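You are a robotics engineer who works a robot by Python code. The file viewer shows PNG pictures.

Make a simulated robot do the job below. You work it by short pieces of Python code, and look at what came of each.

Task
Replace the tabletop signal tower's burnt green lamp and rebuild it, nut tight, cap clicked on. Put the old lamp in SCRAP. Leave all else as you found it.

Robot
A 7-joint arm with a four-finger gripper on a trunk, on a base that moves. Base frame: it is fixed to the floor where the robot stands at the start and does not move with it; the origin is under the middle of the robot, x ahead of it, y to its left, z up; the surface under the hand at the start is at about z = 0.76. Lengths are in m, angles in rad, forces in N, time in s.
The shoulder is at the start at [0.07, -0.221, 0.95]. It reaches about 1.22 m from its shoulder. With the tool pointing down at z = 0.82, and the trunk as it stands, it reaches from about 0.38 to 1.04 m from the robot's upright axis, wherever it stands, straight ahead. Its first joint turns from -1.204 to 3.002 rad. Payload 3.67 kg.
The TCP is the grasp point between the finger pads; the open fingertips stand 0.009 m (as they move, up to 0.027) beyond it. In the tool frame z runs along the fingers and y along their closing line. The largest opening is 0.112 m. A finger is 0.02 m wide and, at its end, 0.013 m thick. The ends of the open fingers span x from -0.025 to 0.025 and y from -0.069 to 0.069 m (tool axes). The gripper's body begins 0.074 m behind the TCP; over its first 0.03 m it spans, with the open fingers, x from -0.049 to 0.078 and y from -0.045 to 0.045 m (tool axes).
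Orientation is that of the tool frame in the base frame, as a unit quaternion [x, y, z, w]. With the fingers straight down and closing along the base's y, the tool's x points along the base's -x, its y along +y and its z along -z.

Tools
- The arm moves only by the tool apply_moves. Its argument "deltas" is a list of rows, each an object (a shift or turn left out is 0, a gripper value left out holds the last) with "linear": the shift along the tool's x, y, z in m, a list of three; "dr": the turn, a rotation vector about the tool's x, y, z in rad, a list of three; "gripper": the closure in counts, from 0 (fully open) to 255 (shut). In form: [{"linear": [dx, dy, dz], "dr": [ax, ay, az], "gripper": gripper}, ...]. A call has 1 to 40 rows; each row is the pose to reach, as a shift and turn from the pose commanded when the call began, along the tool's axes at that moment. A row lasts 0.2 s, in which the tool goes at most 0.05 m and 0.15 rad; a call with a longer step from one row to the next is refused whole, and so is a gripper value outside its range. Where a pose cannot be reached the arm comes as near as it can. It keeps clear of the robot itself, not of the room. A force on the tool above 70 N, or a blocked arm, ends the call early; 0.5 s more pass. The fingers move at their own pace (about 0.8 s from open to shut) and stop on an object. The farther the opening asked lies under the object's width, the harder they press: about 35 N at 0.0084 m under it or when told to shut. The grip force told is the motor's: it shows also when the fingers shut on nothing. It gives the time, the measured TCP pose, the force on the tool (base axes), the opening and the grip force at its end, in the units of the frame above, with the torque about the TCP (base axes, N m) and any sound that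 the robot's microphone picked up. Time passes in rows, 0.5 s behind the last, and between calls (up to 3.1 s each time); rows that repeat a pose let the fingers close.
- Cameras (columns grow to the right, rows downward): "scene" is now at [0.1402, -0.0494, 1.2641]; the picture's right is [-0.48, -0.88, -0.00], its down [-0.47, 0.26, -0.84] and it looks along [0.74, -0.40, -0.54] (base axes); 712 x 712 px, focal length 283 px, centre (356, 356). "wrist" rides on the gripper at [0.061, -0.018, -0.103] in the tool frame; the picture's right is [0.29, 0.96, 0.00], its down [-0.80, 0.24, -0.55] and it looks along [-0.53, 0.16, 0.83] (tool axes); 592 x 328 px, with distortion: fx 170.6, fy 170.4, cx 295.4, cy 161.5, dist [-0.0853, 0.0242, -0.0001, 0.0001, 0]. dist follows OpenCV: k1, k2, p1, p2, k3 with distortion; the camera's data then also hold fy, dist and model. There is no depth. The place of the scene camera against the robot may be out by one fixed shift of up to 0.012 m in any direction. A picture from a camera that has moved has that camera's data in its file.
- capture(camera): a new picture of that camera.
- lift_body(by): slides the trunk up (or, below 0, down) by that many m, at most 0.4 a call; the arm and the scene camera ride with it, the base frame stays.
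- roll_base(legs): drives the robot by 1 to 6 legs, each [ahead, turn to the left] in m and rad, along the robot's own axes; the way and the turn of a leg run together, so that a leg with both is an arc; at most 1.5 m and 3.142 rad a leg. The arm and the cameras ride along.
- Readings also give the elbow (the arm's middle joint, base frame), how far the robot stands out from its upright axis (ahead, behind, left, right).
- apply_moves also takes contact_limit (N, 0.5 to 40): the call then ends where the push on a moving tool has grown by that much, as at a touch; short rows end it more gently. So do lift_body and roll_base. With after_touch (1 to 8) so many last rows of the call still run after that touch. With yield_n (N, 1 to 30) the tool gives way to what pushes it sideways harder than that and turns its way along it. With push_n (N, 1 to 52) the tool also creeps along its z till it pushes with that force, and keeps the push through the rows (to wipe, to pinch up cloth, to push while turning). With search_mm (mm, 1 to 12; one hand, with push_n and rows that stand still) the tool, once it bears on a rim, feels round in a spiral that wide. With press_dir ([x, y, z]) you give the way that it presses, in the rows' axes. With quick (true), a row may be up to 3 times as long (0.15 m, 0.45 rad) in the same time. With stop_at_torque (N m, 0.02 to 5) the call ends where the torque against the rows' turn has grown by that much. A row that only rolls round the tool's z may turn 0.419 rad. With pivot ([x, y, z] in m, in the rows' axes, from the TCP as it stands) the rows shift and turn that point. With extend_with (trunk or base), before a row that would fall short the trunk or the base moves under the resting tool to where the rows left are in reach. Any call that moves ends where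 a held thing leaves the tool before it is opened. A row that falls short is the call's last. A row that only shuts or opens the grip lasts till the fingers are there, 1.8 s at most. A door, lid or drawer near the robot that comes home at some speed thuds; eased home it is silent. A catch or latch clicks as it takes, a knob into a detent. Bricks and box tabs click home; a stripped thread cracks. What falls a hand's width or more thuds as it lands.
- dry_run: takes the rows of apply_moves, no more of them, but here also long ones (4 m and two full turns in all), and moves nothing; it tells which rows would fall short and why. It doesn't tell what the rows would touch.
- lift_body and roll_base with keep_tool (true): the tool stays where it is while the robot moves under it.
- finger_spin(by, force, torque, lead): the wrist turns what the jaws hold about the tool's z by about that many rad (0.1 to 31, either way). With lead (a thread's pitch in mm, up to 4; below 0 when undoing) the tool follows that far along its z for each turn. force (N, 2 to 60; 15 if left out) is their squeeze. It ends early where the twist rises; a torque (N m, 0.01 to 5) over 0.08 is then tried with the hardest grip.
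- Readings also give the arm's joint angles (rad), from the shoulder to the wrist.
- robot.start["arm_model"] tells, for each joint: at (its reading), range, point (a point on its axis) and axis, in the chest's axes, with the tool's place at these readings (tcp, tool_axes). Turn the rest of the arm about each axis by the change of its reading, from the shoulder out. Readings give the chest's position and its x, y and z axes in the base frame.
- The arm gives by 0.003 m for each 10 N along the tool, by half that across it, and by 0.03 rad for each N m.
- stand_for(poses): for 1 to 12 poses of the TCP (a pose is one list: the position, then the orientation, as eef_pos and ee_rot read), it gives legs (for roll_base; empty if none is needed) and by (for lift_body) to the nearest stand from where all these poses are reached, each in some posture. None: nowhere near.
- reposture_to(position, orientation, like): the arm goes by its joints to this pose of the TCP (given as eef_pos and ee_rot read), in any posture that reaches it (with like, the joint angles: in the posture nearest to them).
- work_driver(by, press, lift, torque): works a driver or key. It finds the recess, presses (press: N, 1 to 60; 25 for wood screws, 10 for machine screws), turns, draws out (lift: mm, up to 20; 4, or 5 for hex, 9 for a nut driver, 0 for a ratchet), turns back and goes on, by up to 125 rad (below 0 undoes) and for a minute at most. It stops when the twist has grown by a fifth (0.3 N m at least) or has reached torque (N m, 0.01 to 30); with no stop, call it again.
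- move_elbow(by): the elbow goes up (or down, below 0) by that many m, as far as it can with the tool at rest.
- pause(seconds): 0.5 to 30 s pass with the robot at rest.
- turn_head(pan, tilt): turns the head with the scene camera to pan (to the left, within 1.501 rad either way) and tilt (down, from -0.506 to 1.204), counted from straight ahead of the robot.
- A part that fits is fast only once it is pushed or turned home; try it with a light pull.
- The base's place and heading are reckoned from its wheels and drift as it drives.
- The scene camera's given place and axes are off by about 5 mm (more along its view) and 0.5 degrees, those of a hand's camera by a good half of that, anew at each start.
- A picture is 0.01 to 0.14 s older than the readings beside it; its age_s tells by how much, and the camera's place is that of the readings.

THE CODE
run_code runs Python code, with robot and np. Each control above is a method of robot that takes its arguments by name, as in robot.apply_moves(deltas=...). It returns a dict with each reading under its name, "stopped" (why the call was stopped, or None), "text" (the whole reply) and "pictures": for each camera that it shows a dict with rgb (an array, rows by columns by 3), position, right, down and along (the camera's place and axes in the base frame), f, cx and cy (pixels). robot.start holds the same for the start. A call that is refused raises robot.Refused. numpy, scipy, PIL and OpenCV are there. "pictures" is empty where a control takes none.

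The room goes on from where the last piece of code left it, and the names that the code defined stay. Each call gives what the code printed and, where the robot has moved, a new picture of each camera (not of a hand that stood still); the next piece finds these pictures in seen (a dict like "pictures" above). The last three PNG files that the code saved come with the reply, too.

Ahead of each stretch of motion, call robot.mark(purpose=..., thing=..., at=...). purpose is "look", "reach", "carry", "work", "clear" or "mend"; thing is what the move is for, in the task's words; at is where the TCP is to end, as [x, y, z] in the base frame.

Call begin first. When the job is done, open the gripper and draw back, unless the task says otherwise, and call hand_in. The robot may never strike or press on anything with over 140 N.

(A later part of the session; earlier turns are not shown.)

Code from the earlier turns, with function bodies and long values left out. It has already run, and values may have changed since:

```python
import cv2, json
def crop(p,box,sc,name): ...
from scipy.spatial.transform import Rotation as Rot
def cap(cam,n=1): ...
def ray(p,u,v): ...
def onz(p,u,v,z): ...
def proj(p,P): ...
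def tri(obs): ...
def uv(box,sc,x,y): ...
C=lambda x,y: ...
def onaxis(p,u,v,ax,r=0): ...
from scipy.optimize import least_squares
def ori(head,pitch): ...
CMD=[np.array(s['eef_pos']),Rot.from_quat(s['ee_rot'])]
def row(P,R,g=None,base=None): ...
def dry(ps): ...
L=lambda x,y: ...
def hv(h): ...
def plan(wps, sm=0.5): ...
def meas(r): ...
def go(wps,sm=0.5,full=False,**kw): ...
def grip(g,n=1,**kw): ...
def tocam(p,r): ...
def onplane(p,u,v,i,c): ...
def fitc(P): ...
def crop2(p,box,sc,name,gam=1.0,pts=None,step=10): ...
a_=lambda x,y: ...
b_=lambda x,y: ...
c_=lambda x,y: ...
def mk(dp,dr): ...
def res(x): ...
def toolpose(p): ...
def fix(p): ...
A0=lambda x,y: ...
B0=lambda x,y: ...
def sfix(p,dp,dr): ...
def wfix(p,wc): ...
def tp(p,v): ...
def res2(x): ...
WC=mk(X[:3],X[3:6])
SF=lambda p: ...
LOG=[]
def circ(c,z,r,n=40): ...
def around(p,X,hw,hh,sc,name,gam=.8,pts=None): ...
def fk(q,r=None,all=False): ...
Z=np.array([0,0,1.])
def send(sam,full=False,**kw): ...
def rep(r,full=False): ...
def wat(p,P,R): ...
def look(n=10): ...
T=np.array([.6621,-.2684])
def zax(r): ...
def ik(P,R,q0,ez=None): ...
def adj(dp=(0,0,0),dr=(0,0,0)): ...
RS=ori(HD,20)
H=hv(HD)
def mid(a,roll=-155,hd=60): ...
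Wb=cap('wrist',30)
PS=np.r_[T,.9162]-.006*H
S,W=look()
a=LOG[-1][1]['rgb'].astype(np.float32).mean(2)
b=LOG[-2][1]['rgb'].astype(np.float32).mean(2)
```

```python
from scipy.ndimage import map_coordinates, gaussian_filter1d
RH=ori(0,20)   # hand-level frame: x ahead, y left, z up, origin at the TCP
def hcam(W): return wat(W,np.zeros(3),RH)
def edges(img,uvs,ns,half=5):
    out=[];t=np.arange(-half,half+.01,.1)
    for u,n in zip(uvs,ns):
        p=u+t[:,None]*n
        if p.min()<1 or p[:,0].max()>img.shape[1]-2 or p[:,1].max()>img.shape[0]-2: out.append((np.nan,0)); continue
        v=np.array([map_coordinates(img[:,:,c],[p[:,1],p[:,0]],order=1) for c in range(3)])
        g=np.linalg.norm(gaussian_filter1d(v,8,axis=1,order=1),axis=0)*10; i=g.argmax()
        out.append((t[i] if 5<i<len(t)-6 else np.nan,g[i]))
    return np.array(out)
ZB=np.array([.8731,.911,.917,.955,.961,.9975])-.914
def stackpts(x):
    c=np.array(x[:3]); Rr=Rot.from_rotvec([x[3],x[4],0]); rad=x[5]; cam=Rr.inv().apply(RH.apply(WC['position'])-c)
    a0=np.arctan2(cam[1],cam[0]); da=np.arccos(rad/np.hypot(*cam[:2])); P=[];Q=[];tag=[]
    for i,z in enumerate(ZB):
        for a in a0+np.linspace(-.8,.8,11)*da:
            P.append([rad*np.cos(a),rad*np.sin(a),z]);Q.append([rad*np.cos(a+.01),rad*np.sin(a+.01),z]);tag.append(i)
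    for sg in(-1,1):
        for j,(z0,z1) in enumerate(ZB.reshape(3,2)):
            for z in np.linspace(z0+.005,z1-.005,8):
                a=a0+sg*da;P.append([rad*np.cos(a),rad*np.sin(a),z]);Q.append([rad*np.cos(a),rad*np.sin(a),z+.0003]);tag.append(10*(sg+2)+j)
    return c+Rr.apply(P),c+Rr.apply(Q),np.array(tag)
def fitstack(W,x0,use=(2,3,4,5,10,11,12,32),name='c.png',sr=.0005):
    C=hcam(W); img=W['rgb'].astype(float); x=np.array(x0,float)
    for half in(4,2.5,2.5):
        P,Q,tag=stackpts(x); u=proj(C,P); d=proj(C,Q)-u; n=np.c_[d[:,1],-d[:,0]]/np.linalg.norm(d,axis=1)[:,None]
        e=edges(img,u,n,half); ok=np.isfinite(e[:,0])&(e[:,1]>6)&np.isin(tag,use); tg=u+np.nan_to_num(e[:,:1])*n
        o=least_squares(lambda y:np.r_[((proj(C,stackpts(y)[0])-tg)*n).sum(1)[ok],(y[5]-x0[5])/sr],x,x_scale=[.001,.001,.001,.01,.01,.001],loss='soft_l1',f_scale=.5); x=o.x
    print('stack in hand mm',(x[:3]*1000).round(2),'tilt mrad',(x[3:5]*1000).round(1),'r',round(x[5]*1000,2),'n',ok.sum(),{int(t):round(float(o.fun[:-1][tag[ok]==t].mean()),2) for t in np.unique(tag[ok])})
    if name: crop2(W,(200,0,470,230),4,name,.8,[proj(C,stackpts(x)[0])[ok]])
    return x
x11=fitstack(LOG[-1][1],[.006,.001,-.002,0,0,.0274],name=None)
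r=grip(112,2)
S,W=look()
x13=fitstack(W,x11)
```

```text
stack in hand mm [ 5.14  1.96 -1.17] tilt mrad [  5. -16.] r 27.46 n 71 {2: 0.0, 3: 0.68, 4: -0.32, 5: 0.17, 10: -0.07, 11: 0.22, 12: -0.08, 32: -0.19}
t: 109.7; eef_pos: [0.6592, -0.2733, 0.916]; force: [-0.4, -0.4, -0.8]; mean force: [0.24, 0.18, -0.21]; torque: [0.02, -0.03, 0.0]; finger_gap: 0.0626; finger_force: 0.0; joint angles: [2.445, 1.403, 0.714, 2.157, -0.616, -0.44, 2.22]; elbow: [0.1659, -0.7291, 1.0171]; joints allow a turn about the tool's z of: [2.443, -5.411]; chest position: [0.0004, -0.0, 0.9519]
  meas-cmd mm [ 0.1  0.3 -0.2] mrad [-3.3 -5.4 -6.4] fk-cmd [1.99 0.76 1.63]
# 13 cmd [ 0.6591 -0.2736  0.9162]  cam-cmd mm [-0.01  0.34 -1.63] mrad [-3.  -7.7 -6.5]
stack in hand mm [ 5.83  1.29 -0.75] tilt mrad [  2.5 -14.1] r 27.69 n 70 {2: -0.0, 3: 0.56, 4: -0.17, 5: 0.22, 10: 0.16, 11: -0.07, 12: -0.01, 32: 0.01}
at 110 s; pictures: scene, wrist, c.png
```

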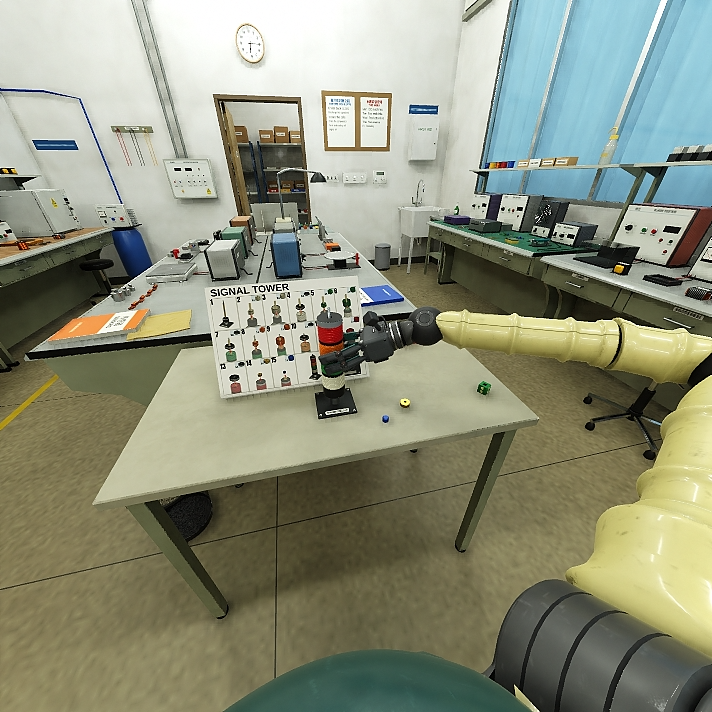

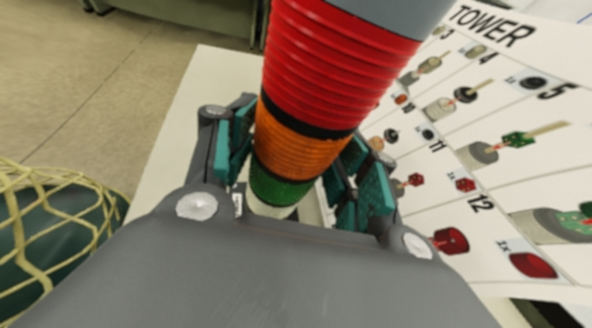

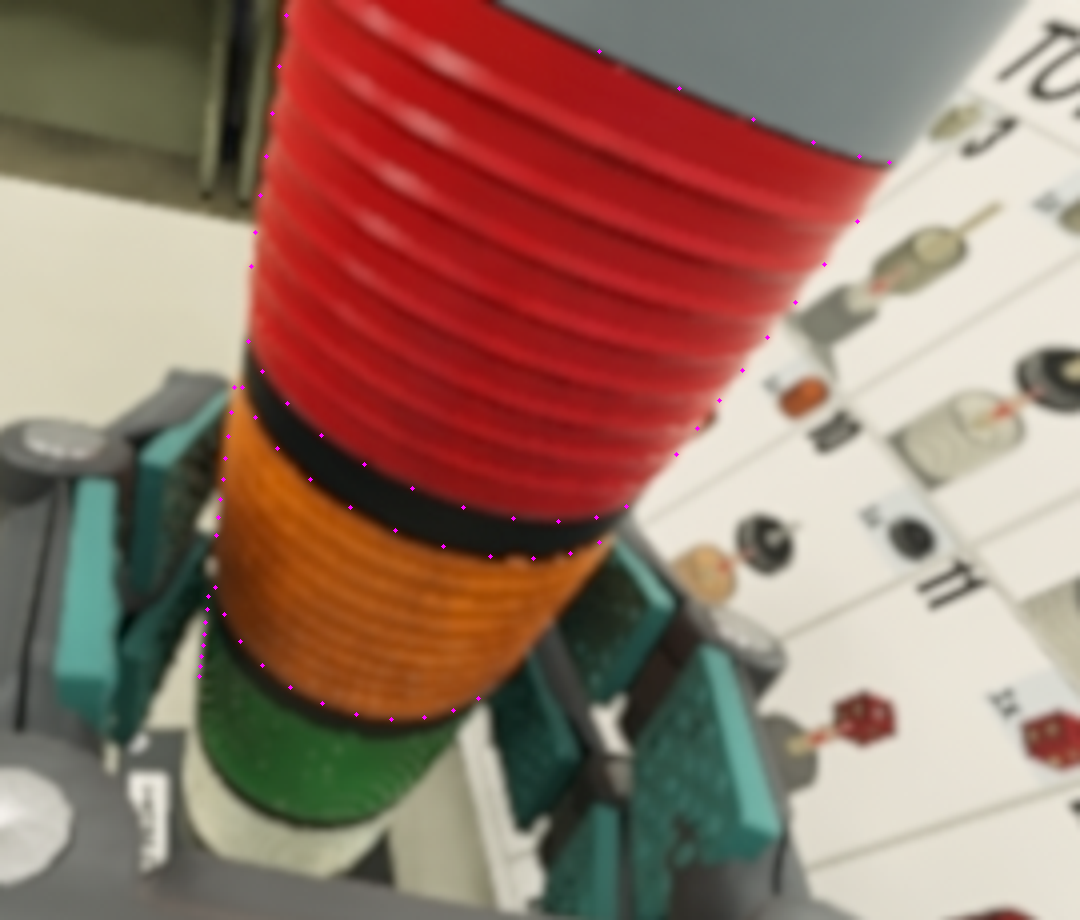

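```python
LF=np.cross(Z,H)
P=PS+.001*LF; R=Rot.from_rotvec(.005*H)*RS
r=send([(P,R,120),(P,R,132),(P,R,144),(P,R,144),(P,R,144)])
S,W=look(); xg=fitstack(W,x13,use=(2,3,4,5,11,12,32),name='a.png')
PG,RGR=CMD[0].copy(),CMD[1]
robot.mark(purpose='carry',thing='green lens with the tiers above it',at=[.68,-.53,.803])
r=go([(PG+.012*Z,None,None,.02)],sm=.2,contact_limit=10)
S,W=look(); x=fitstack(W,xg,use=(2,3,4,5,11,12,32),name='c.png')
A=around(S,[*T,.92],60,60,9,'b.png')
```

```text
t: 110.8; eef_pos: [0.6593, -0.2725, 0.9155]; force: [0.0, 0.3, 1.0]; mean force: [-0.5, -0.39, 1.02]; torque: [-0.07, 0.0, 0.04]; finger_gap: 0.0547; finger_force: 19.9; joint angles: [2.445, 1.403, 0.714, 2.157, -0.609, -0.443, 2.224]; elbow: [0.1659, -0.7291, 1.0171]; joints allow a turn about the tool's z of: [2.443, -5.411]; chest position: [0.0002, -0.0, 0.9519]
  meas-cmd mm [ 1.07  0.6  -0.7 ] mrad [ 1.  -2.6 -9.3] fk-cmd [1.88 0.76 1.88]
# 14 cmd [ 0.6582 -0.2731  0.9162]  cam-cmd mm [ 2.49 -0.48 -1.33] mrad [ 0.8 -3.5 -8.4]
stack in hand mm [ 6.71  0.36 -1.54] tilt mrad [ -6.8 -12.3] r 27.85 n 63 {2: -0.17, 3: 0.54, 4: -0.14, 5: 0.17, 11: -0.21, 12: 0.03, 32: -0.01}
t: 111.9; eef_pos: [0.6595, -0.2721, 0.928]; force: [-0.8, -1.4, -1.6]; torque: [-0.02, 0.02, -0.01]; finger_gap: 0.0547; finger_force: 20.1; joint angles: [2.471, 1.401, 0.71, 2.157, -0.62, -0.454, 2.253]; elbow: [0.1621, -0.7306, 1.0201]; joints allow a turn about the tool's z of: [2.269, -5.411]; chest position: [0.0004, -0.0001, 0.9519]
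  meas-cmd mm [ 1.27  1.   -0.2 ] mrad [ 1.  -2.6 -9.3] fk-cmd [1.25 1.   0.63]
# 15 cmd [ 0.6582 -0.2731  0.9282]  cam-cmd mm [0.75 0.72 0.39] mrad [ 0.4 -2.3 -7.9]
stack in hand mm [ 6.84  0.19 -1.39] tilt mrad [ -6.1 -18.1] r 27.98 n 63 {2: -0.16, 3: 0.37, 4: -0.1, 5: 0.07, 11: -0.27, 12: 0.07, 32: -0.0}
b.png box [271, 292, 391, 412] sc 9
at 112 s; pictures: scene, wrist, a.png, c.png, b.png
```

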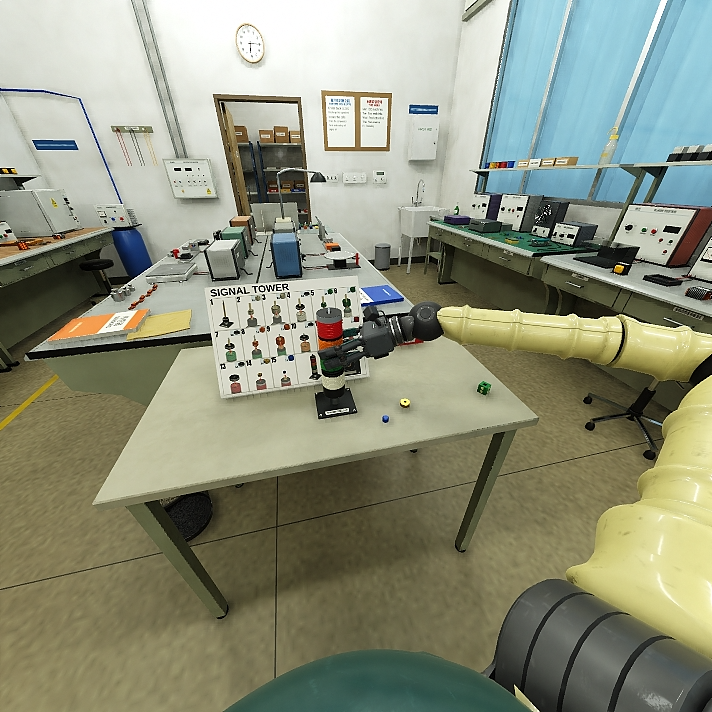

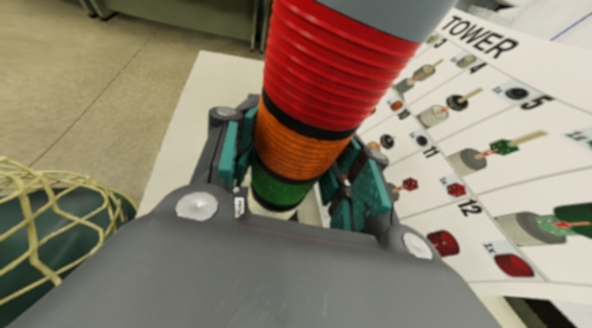

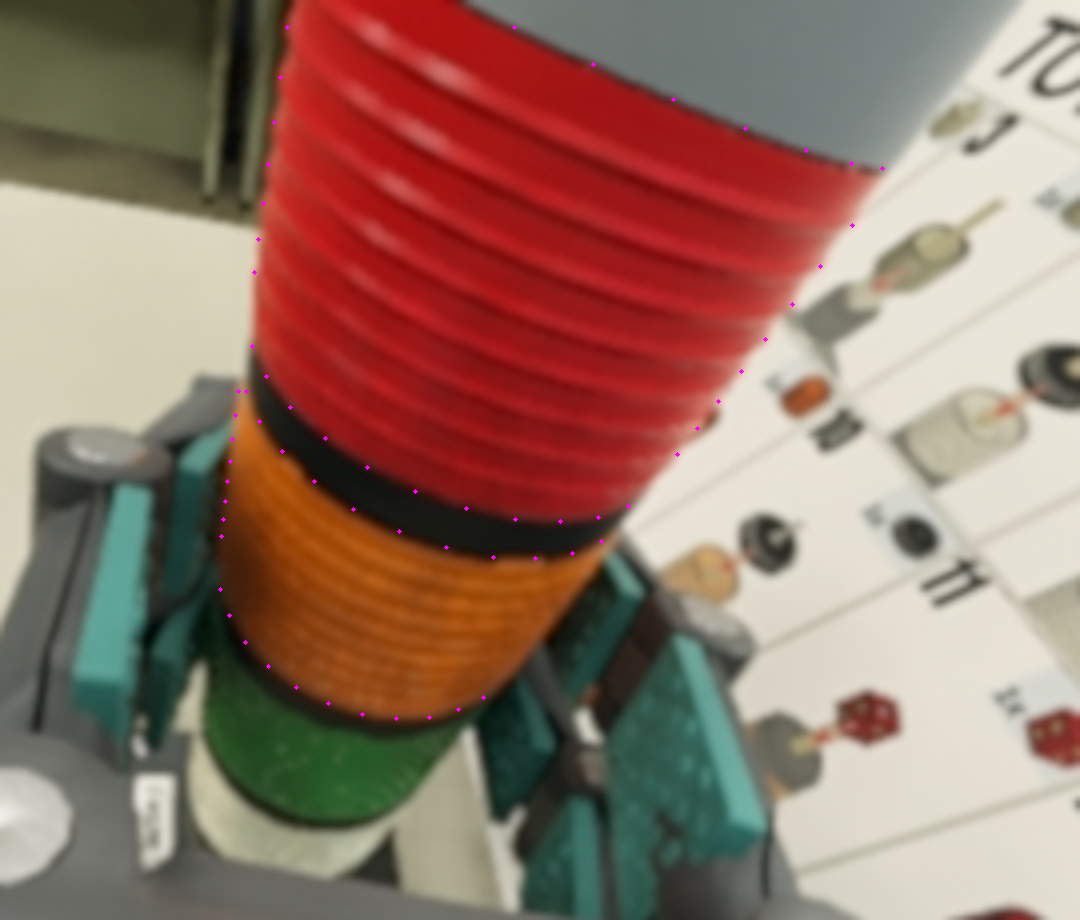

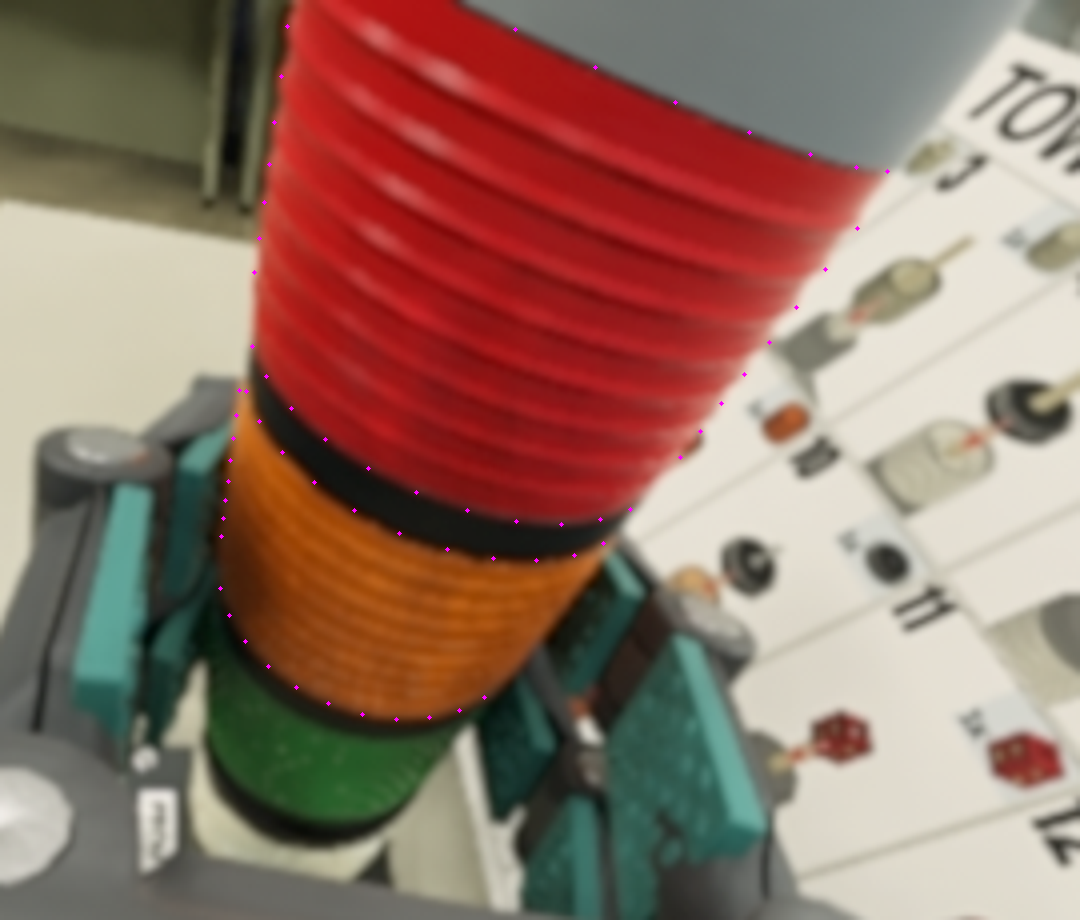

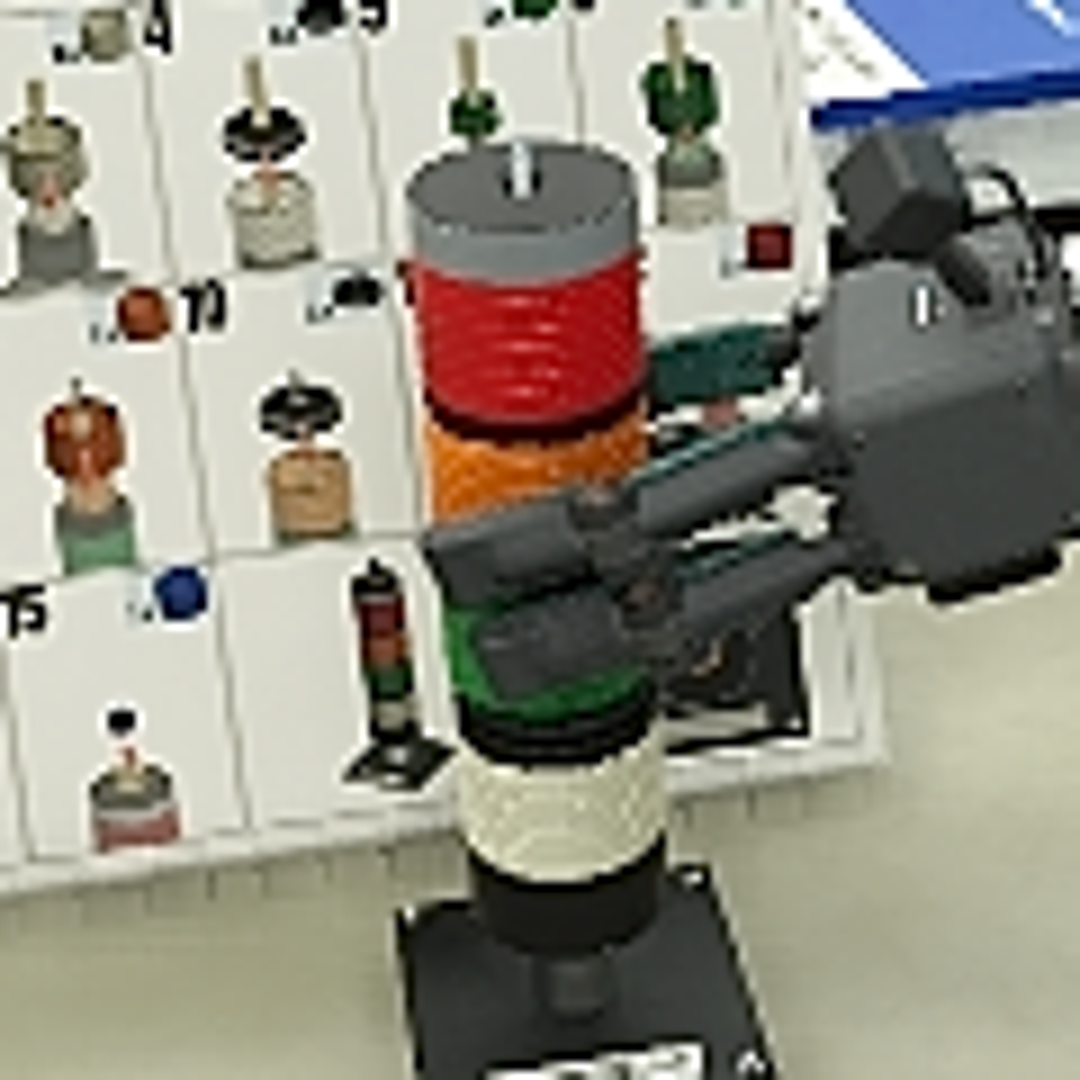

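```python
r=go([(PG+.112*Z,None,None,.024)],sm=.2,contact_limit=8)
S,W=look(); x=fitstack(W,xg,use=(2,3,4,5,11,12,32),name='c.png')
A=around(S,[*T,.99],75,75,7,'b.png')
```

```text
t: 116.9; eef_pos: [0.6584, -0.2735, 1.0281]; force: [0.5, 0.5, -1.6]; torque: [-0.01, 0.0, 0.0]; finger_gap: 0.0547; finger_force: 19.5; joint angles: [2.641, 1.356, 0.723, 2.114, -0.614, -0.557, 2.412]; elbow: [0.16, -0.7217, 1.053]; joints allow a turn about the tool's z of: [0.873, -5.585]; chest position: [0.0005, -0.0, 0.9519]
  meas-cmd mm [ 0.17 -0.4  -0.1 ] mrad [ 2.5 -1.7 -8.3] fk-cmd [-0.06  1.41  1.66]
# 16 cmd [ 0.6582 -0.2731  1.0282]  cam-cmd mm [-1.2  -0.53 -1.13] mrad [ 2.8 -3.3 -7.2]
stack in hand mm [ 6.75  0.4  -1.24] tilt mrad [ -5.  -21.8] r 27.84 n 63 {2: -0.06, 3: 0.36, 4: -0.14, 5: 0.01, 11: -0.19, 12: 0.01, 32: -0.31}
b.png box [254, 250, 404, 400] sc 7
at 117 s; pictures: scene, wrist, c.png, b.png
```

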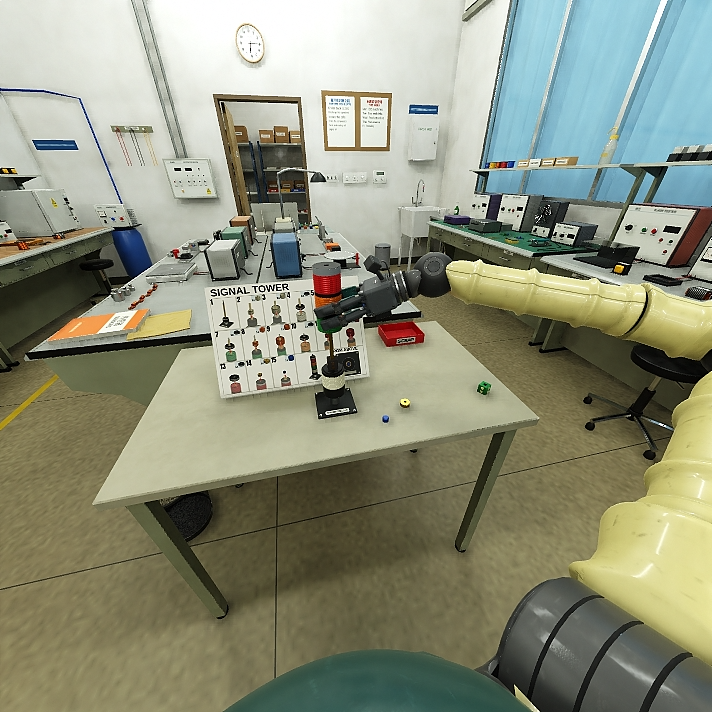

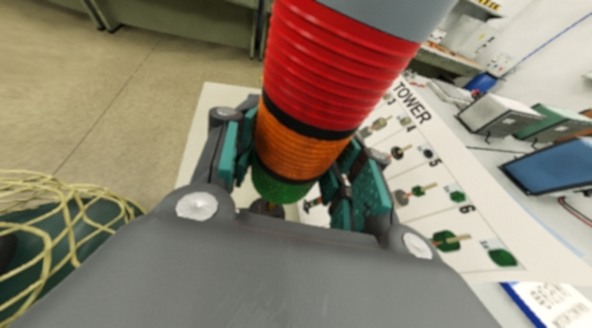

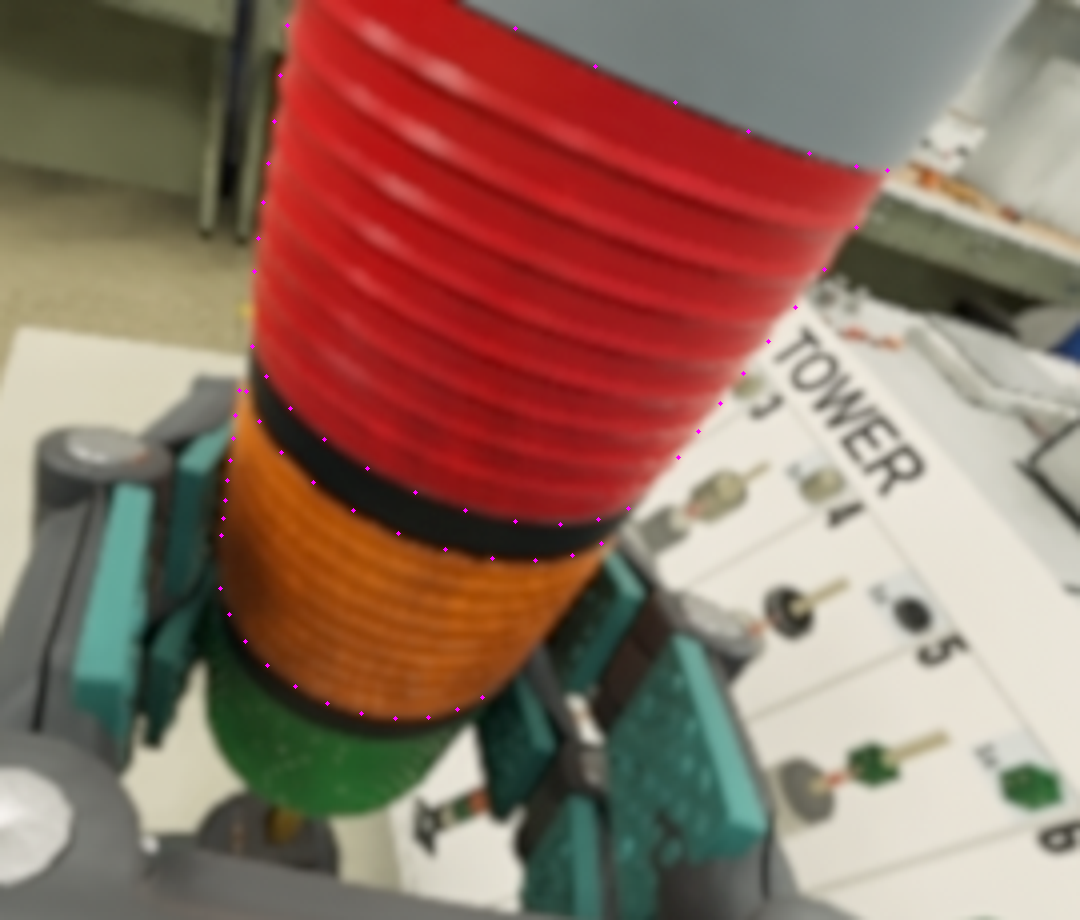

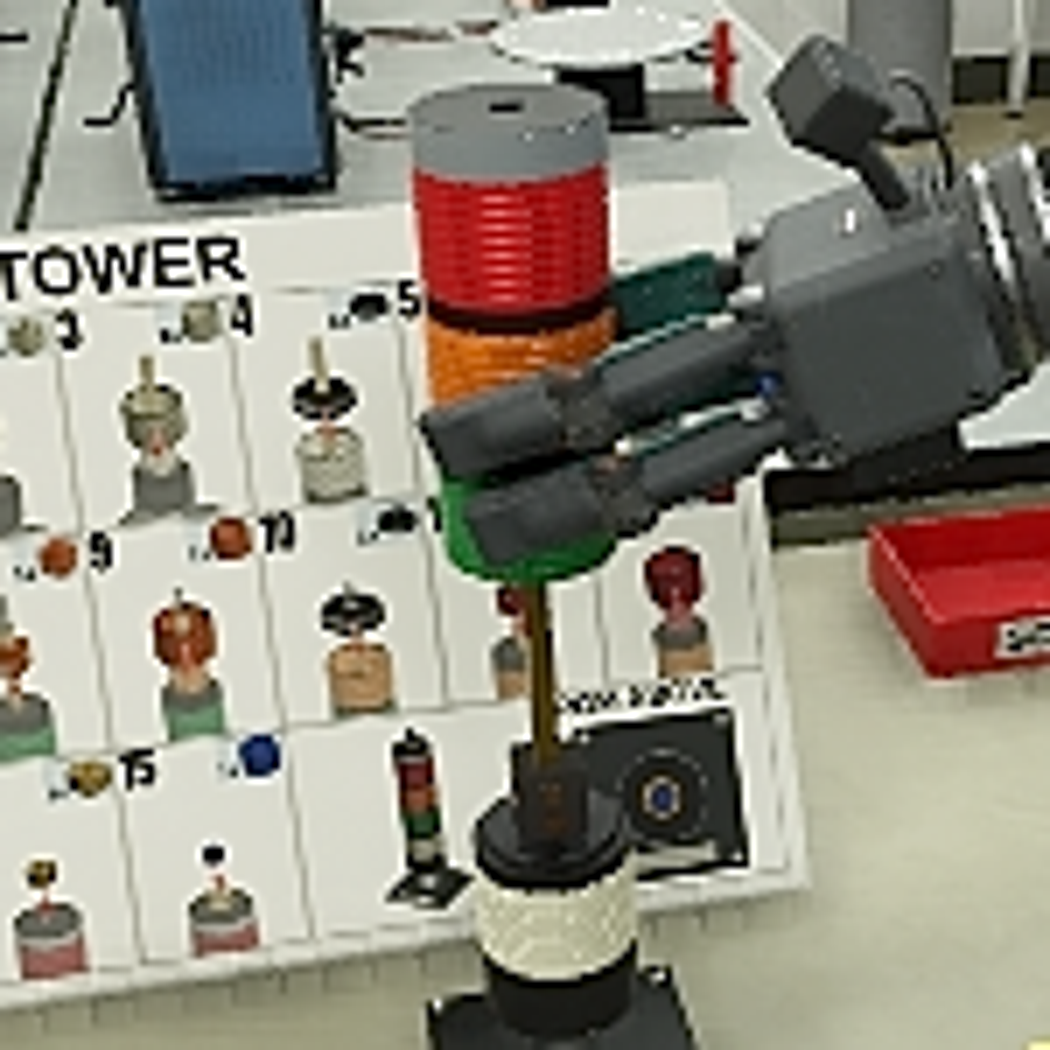

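```python
REF16=LOG[16]; XREF=x.copy()
KS=np.array([.695,-.545]); yaw=lambda d: Rot.from_rotvec([0,0,np.radians(d)]); RK=yaw(-20)*RGR
wps=[(PG+.13*Z,RGR,None,.03),(PG+.19*Z,RGR,None,.06),([.67,-.36,1.106],yaw(-6)*RGR,None,.1),([*KS,1.03],RK,None,.13),([*KS,.84],RK,None,.13),([*KS,.813],RK,None,.05)]
d=robot.dry_run(deltas=[row(P,R) for P,R,_,_ in wps]+[row([*KS,.80],RK),row(np.r_[KS,.81]-.07*hv(40),RK)]); print(d['text'])
sam=plan(wps,.7); print(len(sam)); print([(round(P[2]-PG[2],3),round(np.linalg.norm(P[:2]-PG[:2]),3)) for P,_,_ in sam[:16]])
if 'every row' in d['text'] and len(sam)<=40:
    robot.mark(purpose='carry',thing='green lens with the tiers above it',at=[*KS,.803])
    r=send(sam)
    S,W=look(); x=fitstack(W,xg,use=(2,3,4,5,11,12,32),name='c.png')
    A=around(S,[*KS,.83],60,60,9,'b.png'); A=around(S,[*T,.94],30,55,10,'a.png')
```

```text
every row is in reach
34
[(np.float64(0.113), np.float64(0.0)), (np.float64(0.115), np.float64(0.0)), (np.float64(0.12), np.float64(0.0)), (np.float64(0.126), np.float64(0.0)), (np.float64(0.134), np.float64(0.0)), (np.float64(0.144), np.float64(0.0)), (np.float64(0.156), np.float64(0.0)), (np.float64(0.168), np.float64(0.0)), (np.float64(0.178), np.float64(0.002)), (np.float64(0.185), np.float64(0.01)), (np.float64(0.189), np.float64(0.023)), (np.float64(0.19), np.float64(0.042)), (np.float64(0.19), np.float64(0.062)), (np.float64(0.187), np.float64(0.083)), (np.float64(0.181), np.float64(0.105)), (np.float64(0.173), np.float64(0.128))]
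t: 124.0; eef_pos: [0.6943, -0.5459, 0.8129]; force: [-0.7, 0.1, -1.6]; torque: [0.0, 0.01, 0.04]; finger_gap: 0.0547; finger_force: 19.5; joint angles: [2.515, 1.73, 0.621, 1.874, -0.827, -0.607, 2.187]; elbow: [0.0581, -0.7367, 0.8839]; joints allow a turn about the tool's z of: [0.873, -5.411]; chest position: [-0.0006, -0.0057, 0.9499]
  meas-cmd mm [-0.7 -0.9 -0.1] mrad [-2.8 -4.3 -5.1] fk-cmd [-0.3  -1.67 -0.98]
# 17 cmd [ 0.695 -0.545  0.813]  cam-cmd mm [ 1.03 -2.11  0.5 ] mrad [-2.8 -5.2 -5.9]
stack in hand mm [ 6.57  0.38 -1.41] tilt mrad [ -2.1 -16.9] r 27.78 n 63 {2: -0.16, 3: 0.44, 4: -0.05, 5: 0.06, 11: -0.21, 12: 0.13, 32: -0.16}
b.png box [351, 288, 471, 408] sc 9
a.png box [299, 290, 359, 400] sc 10
at 124 s; pictures: scene, wrist, c.png, b.png, a.png
```

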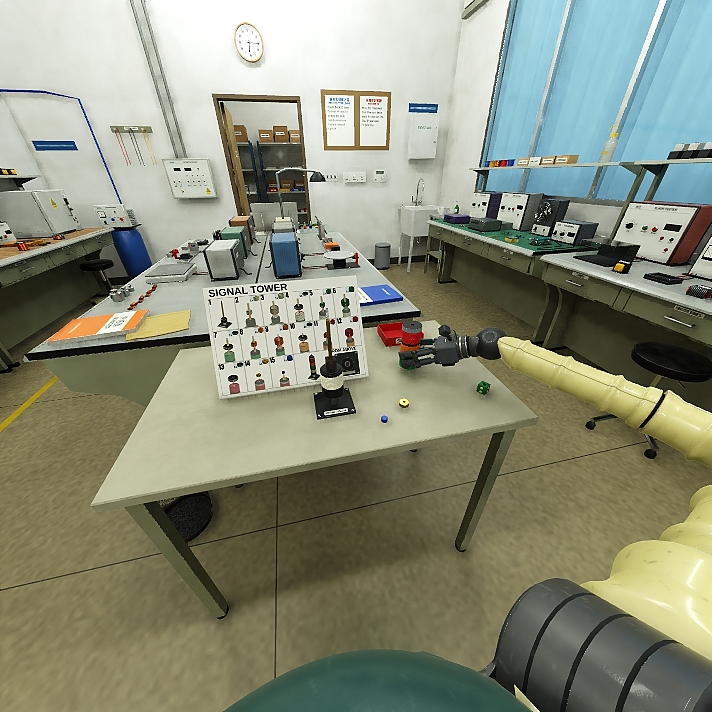

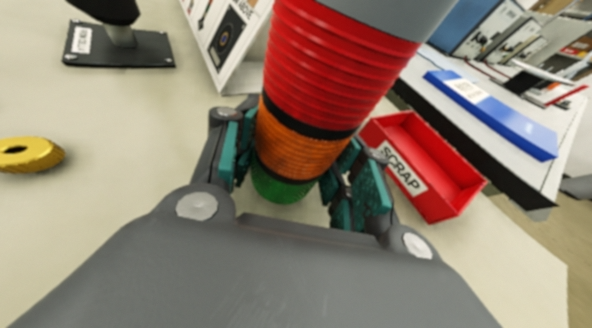

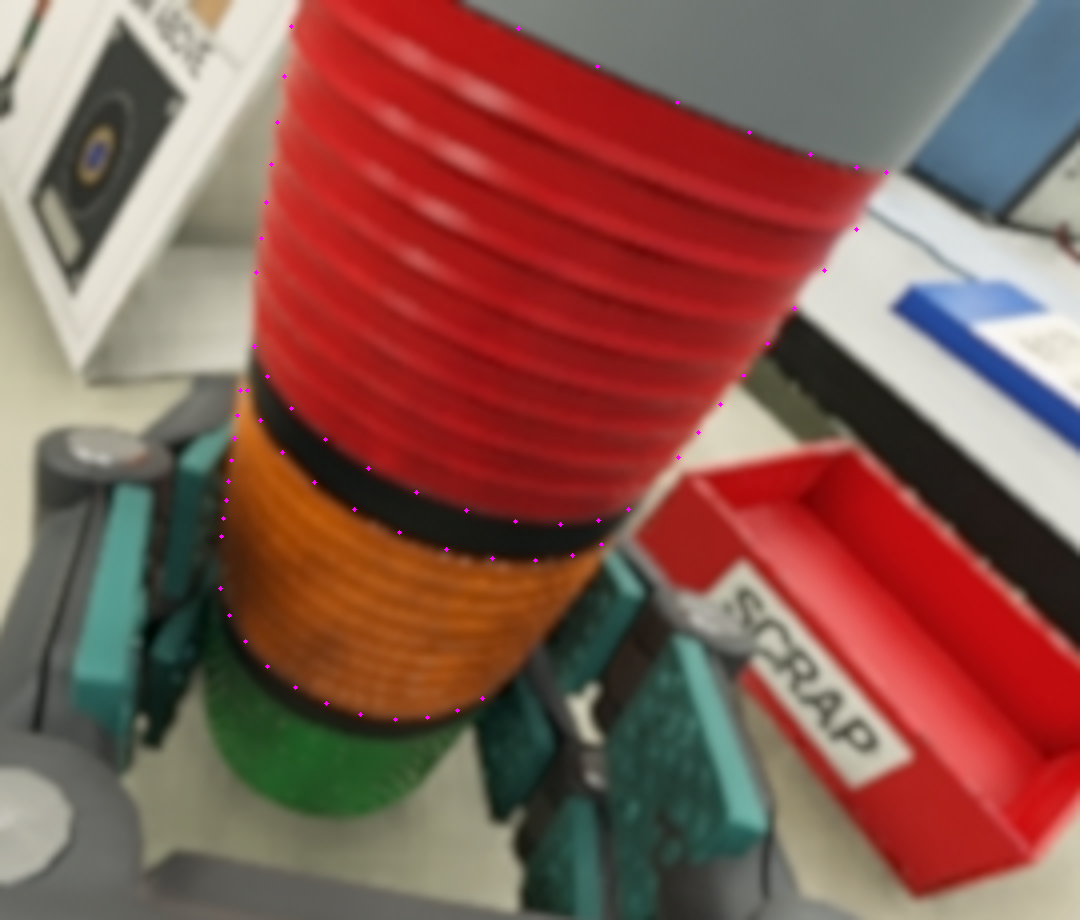

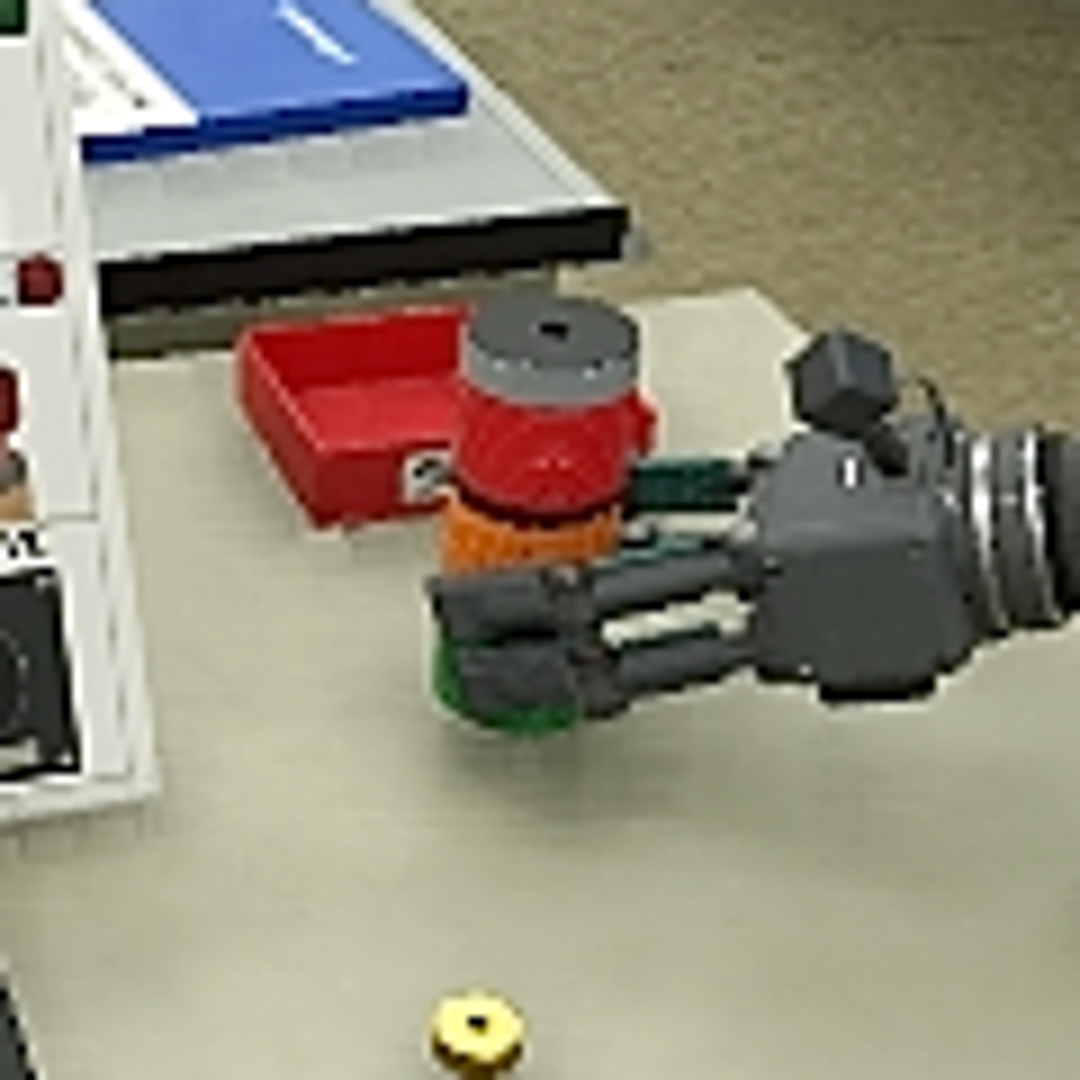

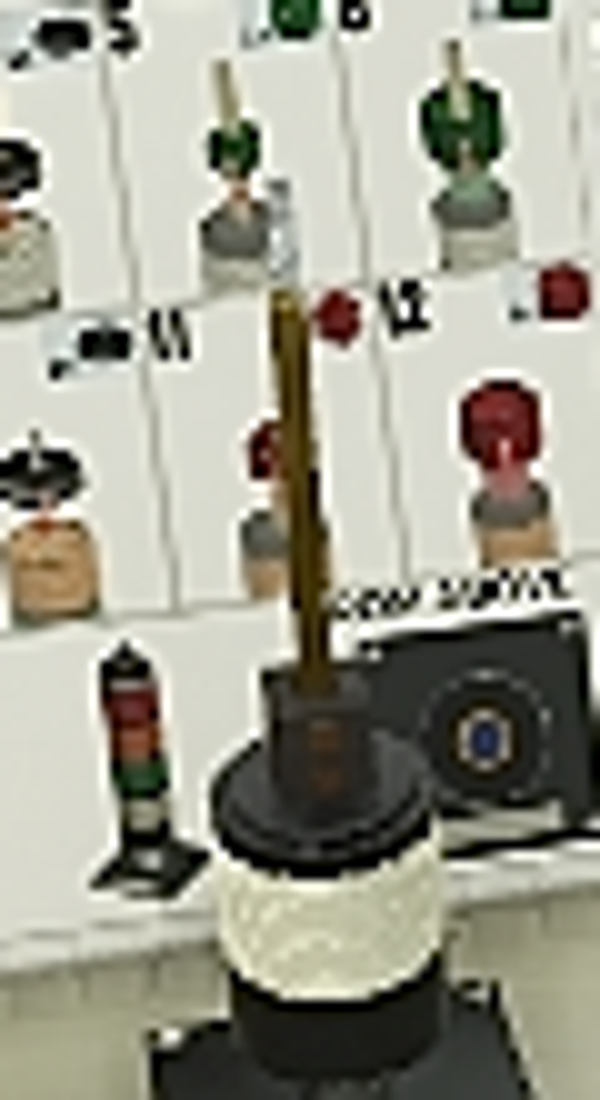

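```python
RK=Rot.from_rotvec([.003,.003,0])*RK
r=go([([*KS,.808],RK,None,.012),([*KS,.798],RK,None,.008)],sm=.1,contact_limit=2.5)
PKS=CMD[0].copy()
S,W=look(); x=fitstack(W,xg,use=(2,3,4,5,11,12,32),name=None)
if r['stopped']:
    robot.mark(purpose='clear',thing='green lens with the tiers above it',at=(PKS-.08*hv(40)).tolist())
    r=send([(CMD[0],CMD[1],g) for g in (130,115,85)])
    S,W=look(); x=fitstack(W,xg,use=(2,3,4,5,11,12,32),name='c.png')
    A=around(S,[*KS,.83],60,60,9,'b.png'); A=around(S,[*T,.89],20,20,24,'a.png',.5)
```

```text
t: 126.2; eef_pos: [0.6949, -0.5467, 0.8031]; force: [0.2, 0.5, -1.8]; torque: [-0.05, 0.01, 0.0]; finger_gap: 0.0547; finger_force: 20.2; joint angles: [2.513, 1.731, 0.602, 1.866, -0.803, -0.604, 2.159]; elbow: [0.0584, -0.7371, 0.8821]; joints allow a turn about the tool's z of: [0.873, -5.411]; chest position: [-0.0004, -0.0016, 0.9511]; stopped in row 9: the force on the tool changed by as much as was asked; the commanded pose now lies on the row's line, as far along as the tool got
  meas-cmd mm [-0.1 -1.7  0. ] mrad [-2.4  2.9 -8.1] fk-cmd [-0.94 -0.    0.12]
STOP: stopped in row 9: the force on the tool changed by as much as was asked; the commanded pose now lies on the row's line, as far along as the tool got cmd [ 0.695  -0.545   0.8031]
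# 18 cmd [ 0.695  -0.545   0.8031]  cam-cmd mm [ 0.78 -2.84 -1.5 ] mrad [-2.4  0.7 -7.9]
stack in hand mm [ 6.45  0.49 -1.45] tilt mrad [ -0.4 -15.7] r 27.69 n 63 {2: -0.19, 3: 0.47, 4: 0.0, 5: -0.01, 11: -0.28, 12: 0.17, 32: -0.11}
t: 127.5; eef_pos: [0.6948, -0.5469, 0.8026]; force: [0.2, 1.0, -0.2]; mean force: [0.18, 0.04, -0.32]; torque: [-0.01, 0.04, -0.01]; finger_gap: 0.0752; finger_force: 0.0; joint angles: [2.517, 1.735, 0.599, 1.868, -0.798, -0.599, 2.149]; elbow: [0.0588, -0.7392, 0.8814]; joints allow a turn about the tool's z of: [0.873, -5.411]; chest position: [-0.0005, -0.002, 0.9512]
  meas-cmd mm [-0.2 -1.9 -0.5] mrad [-1.7 -5.8 -4.5] fk-cmd [-1.19  0.02  0.82]
# 19 cmd [ 0.695  -0.545   0.8031]  cam-cmd mm [-1.01 -1.81 -0.16] mrad [-2.7 -5.7 -5.7]
stack in hand mm [ 6.21  0.42 -1.48] tilt mrad [ -6.4 -20.7] r 27.53 n 63 {2: -0.04, 3: 0.49, 4: -0.13, 5: 0.04, 11: 0.18, 12: -0.03, 32: -0.03}
b.png box [352, 289, 472, 409] sc 9
a.png box [311, 343, 351, 383] sc 24
at 127 s; pictures: scene, wrist, c.png, b.png, a.png
```

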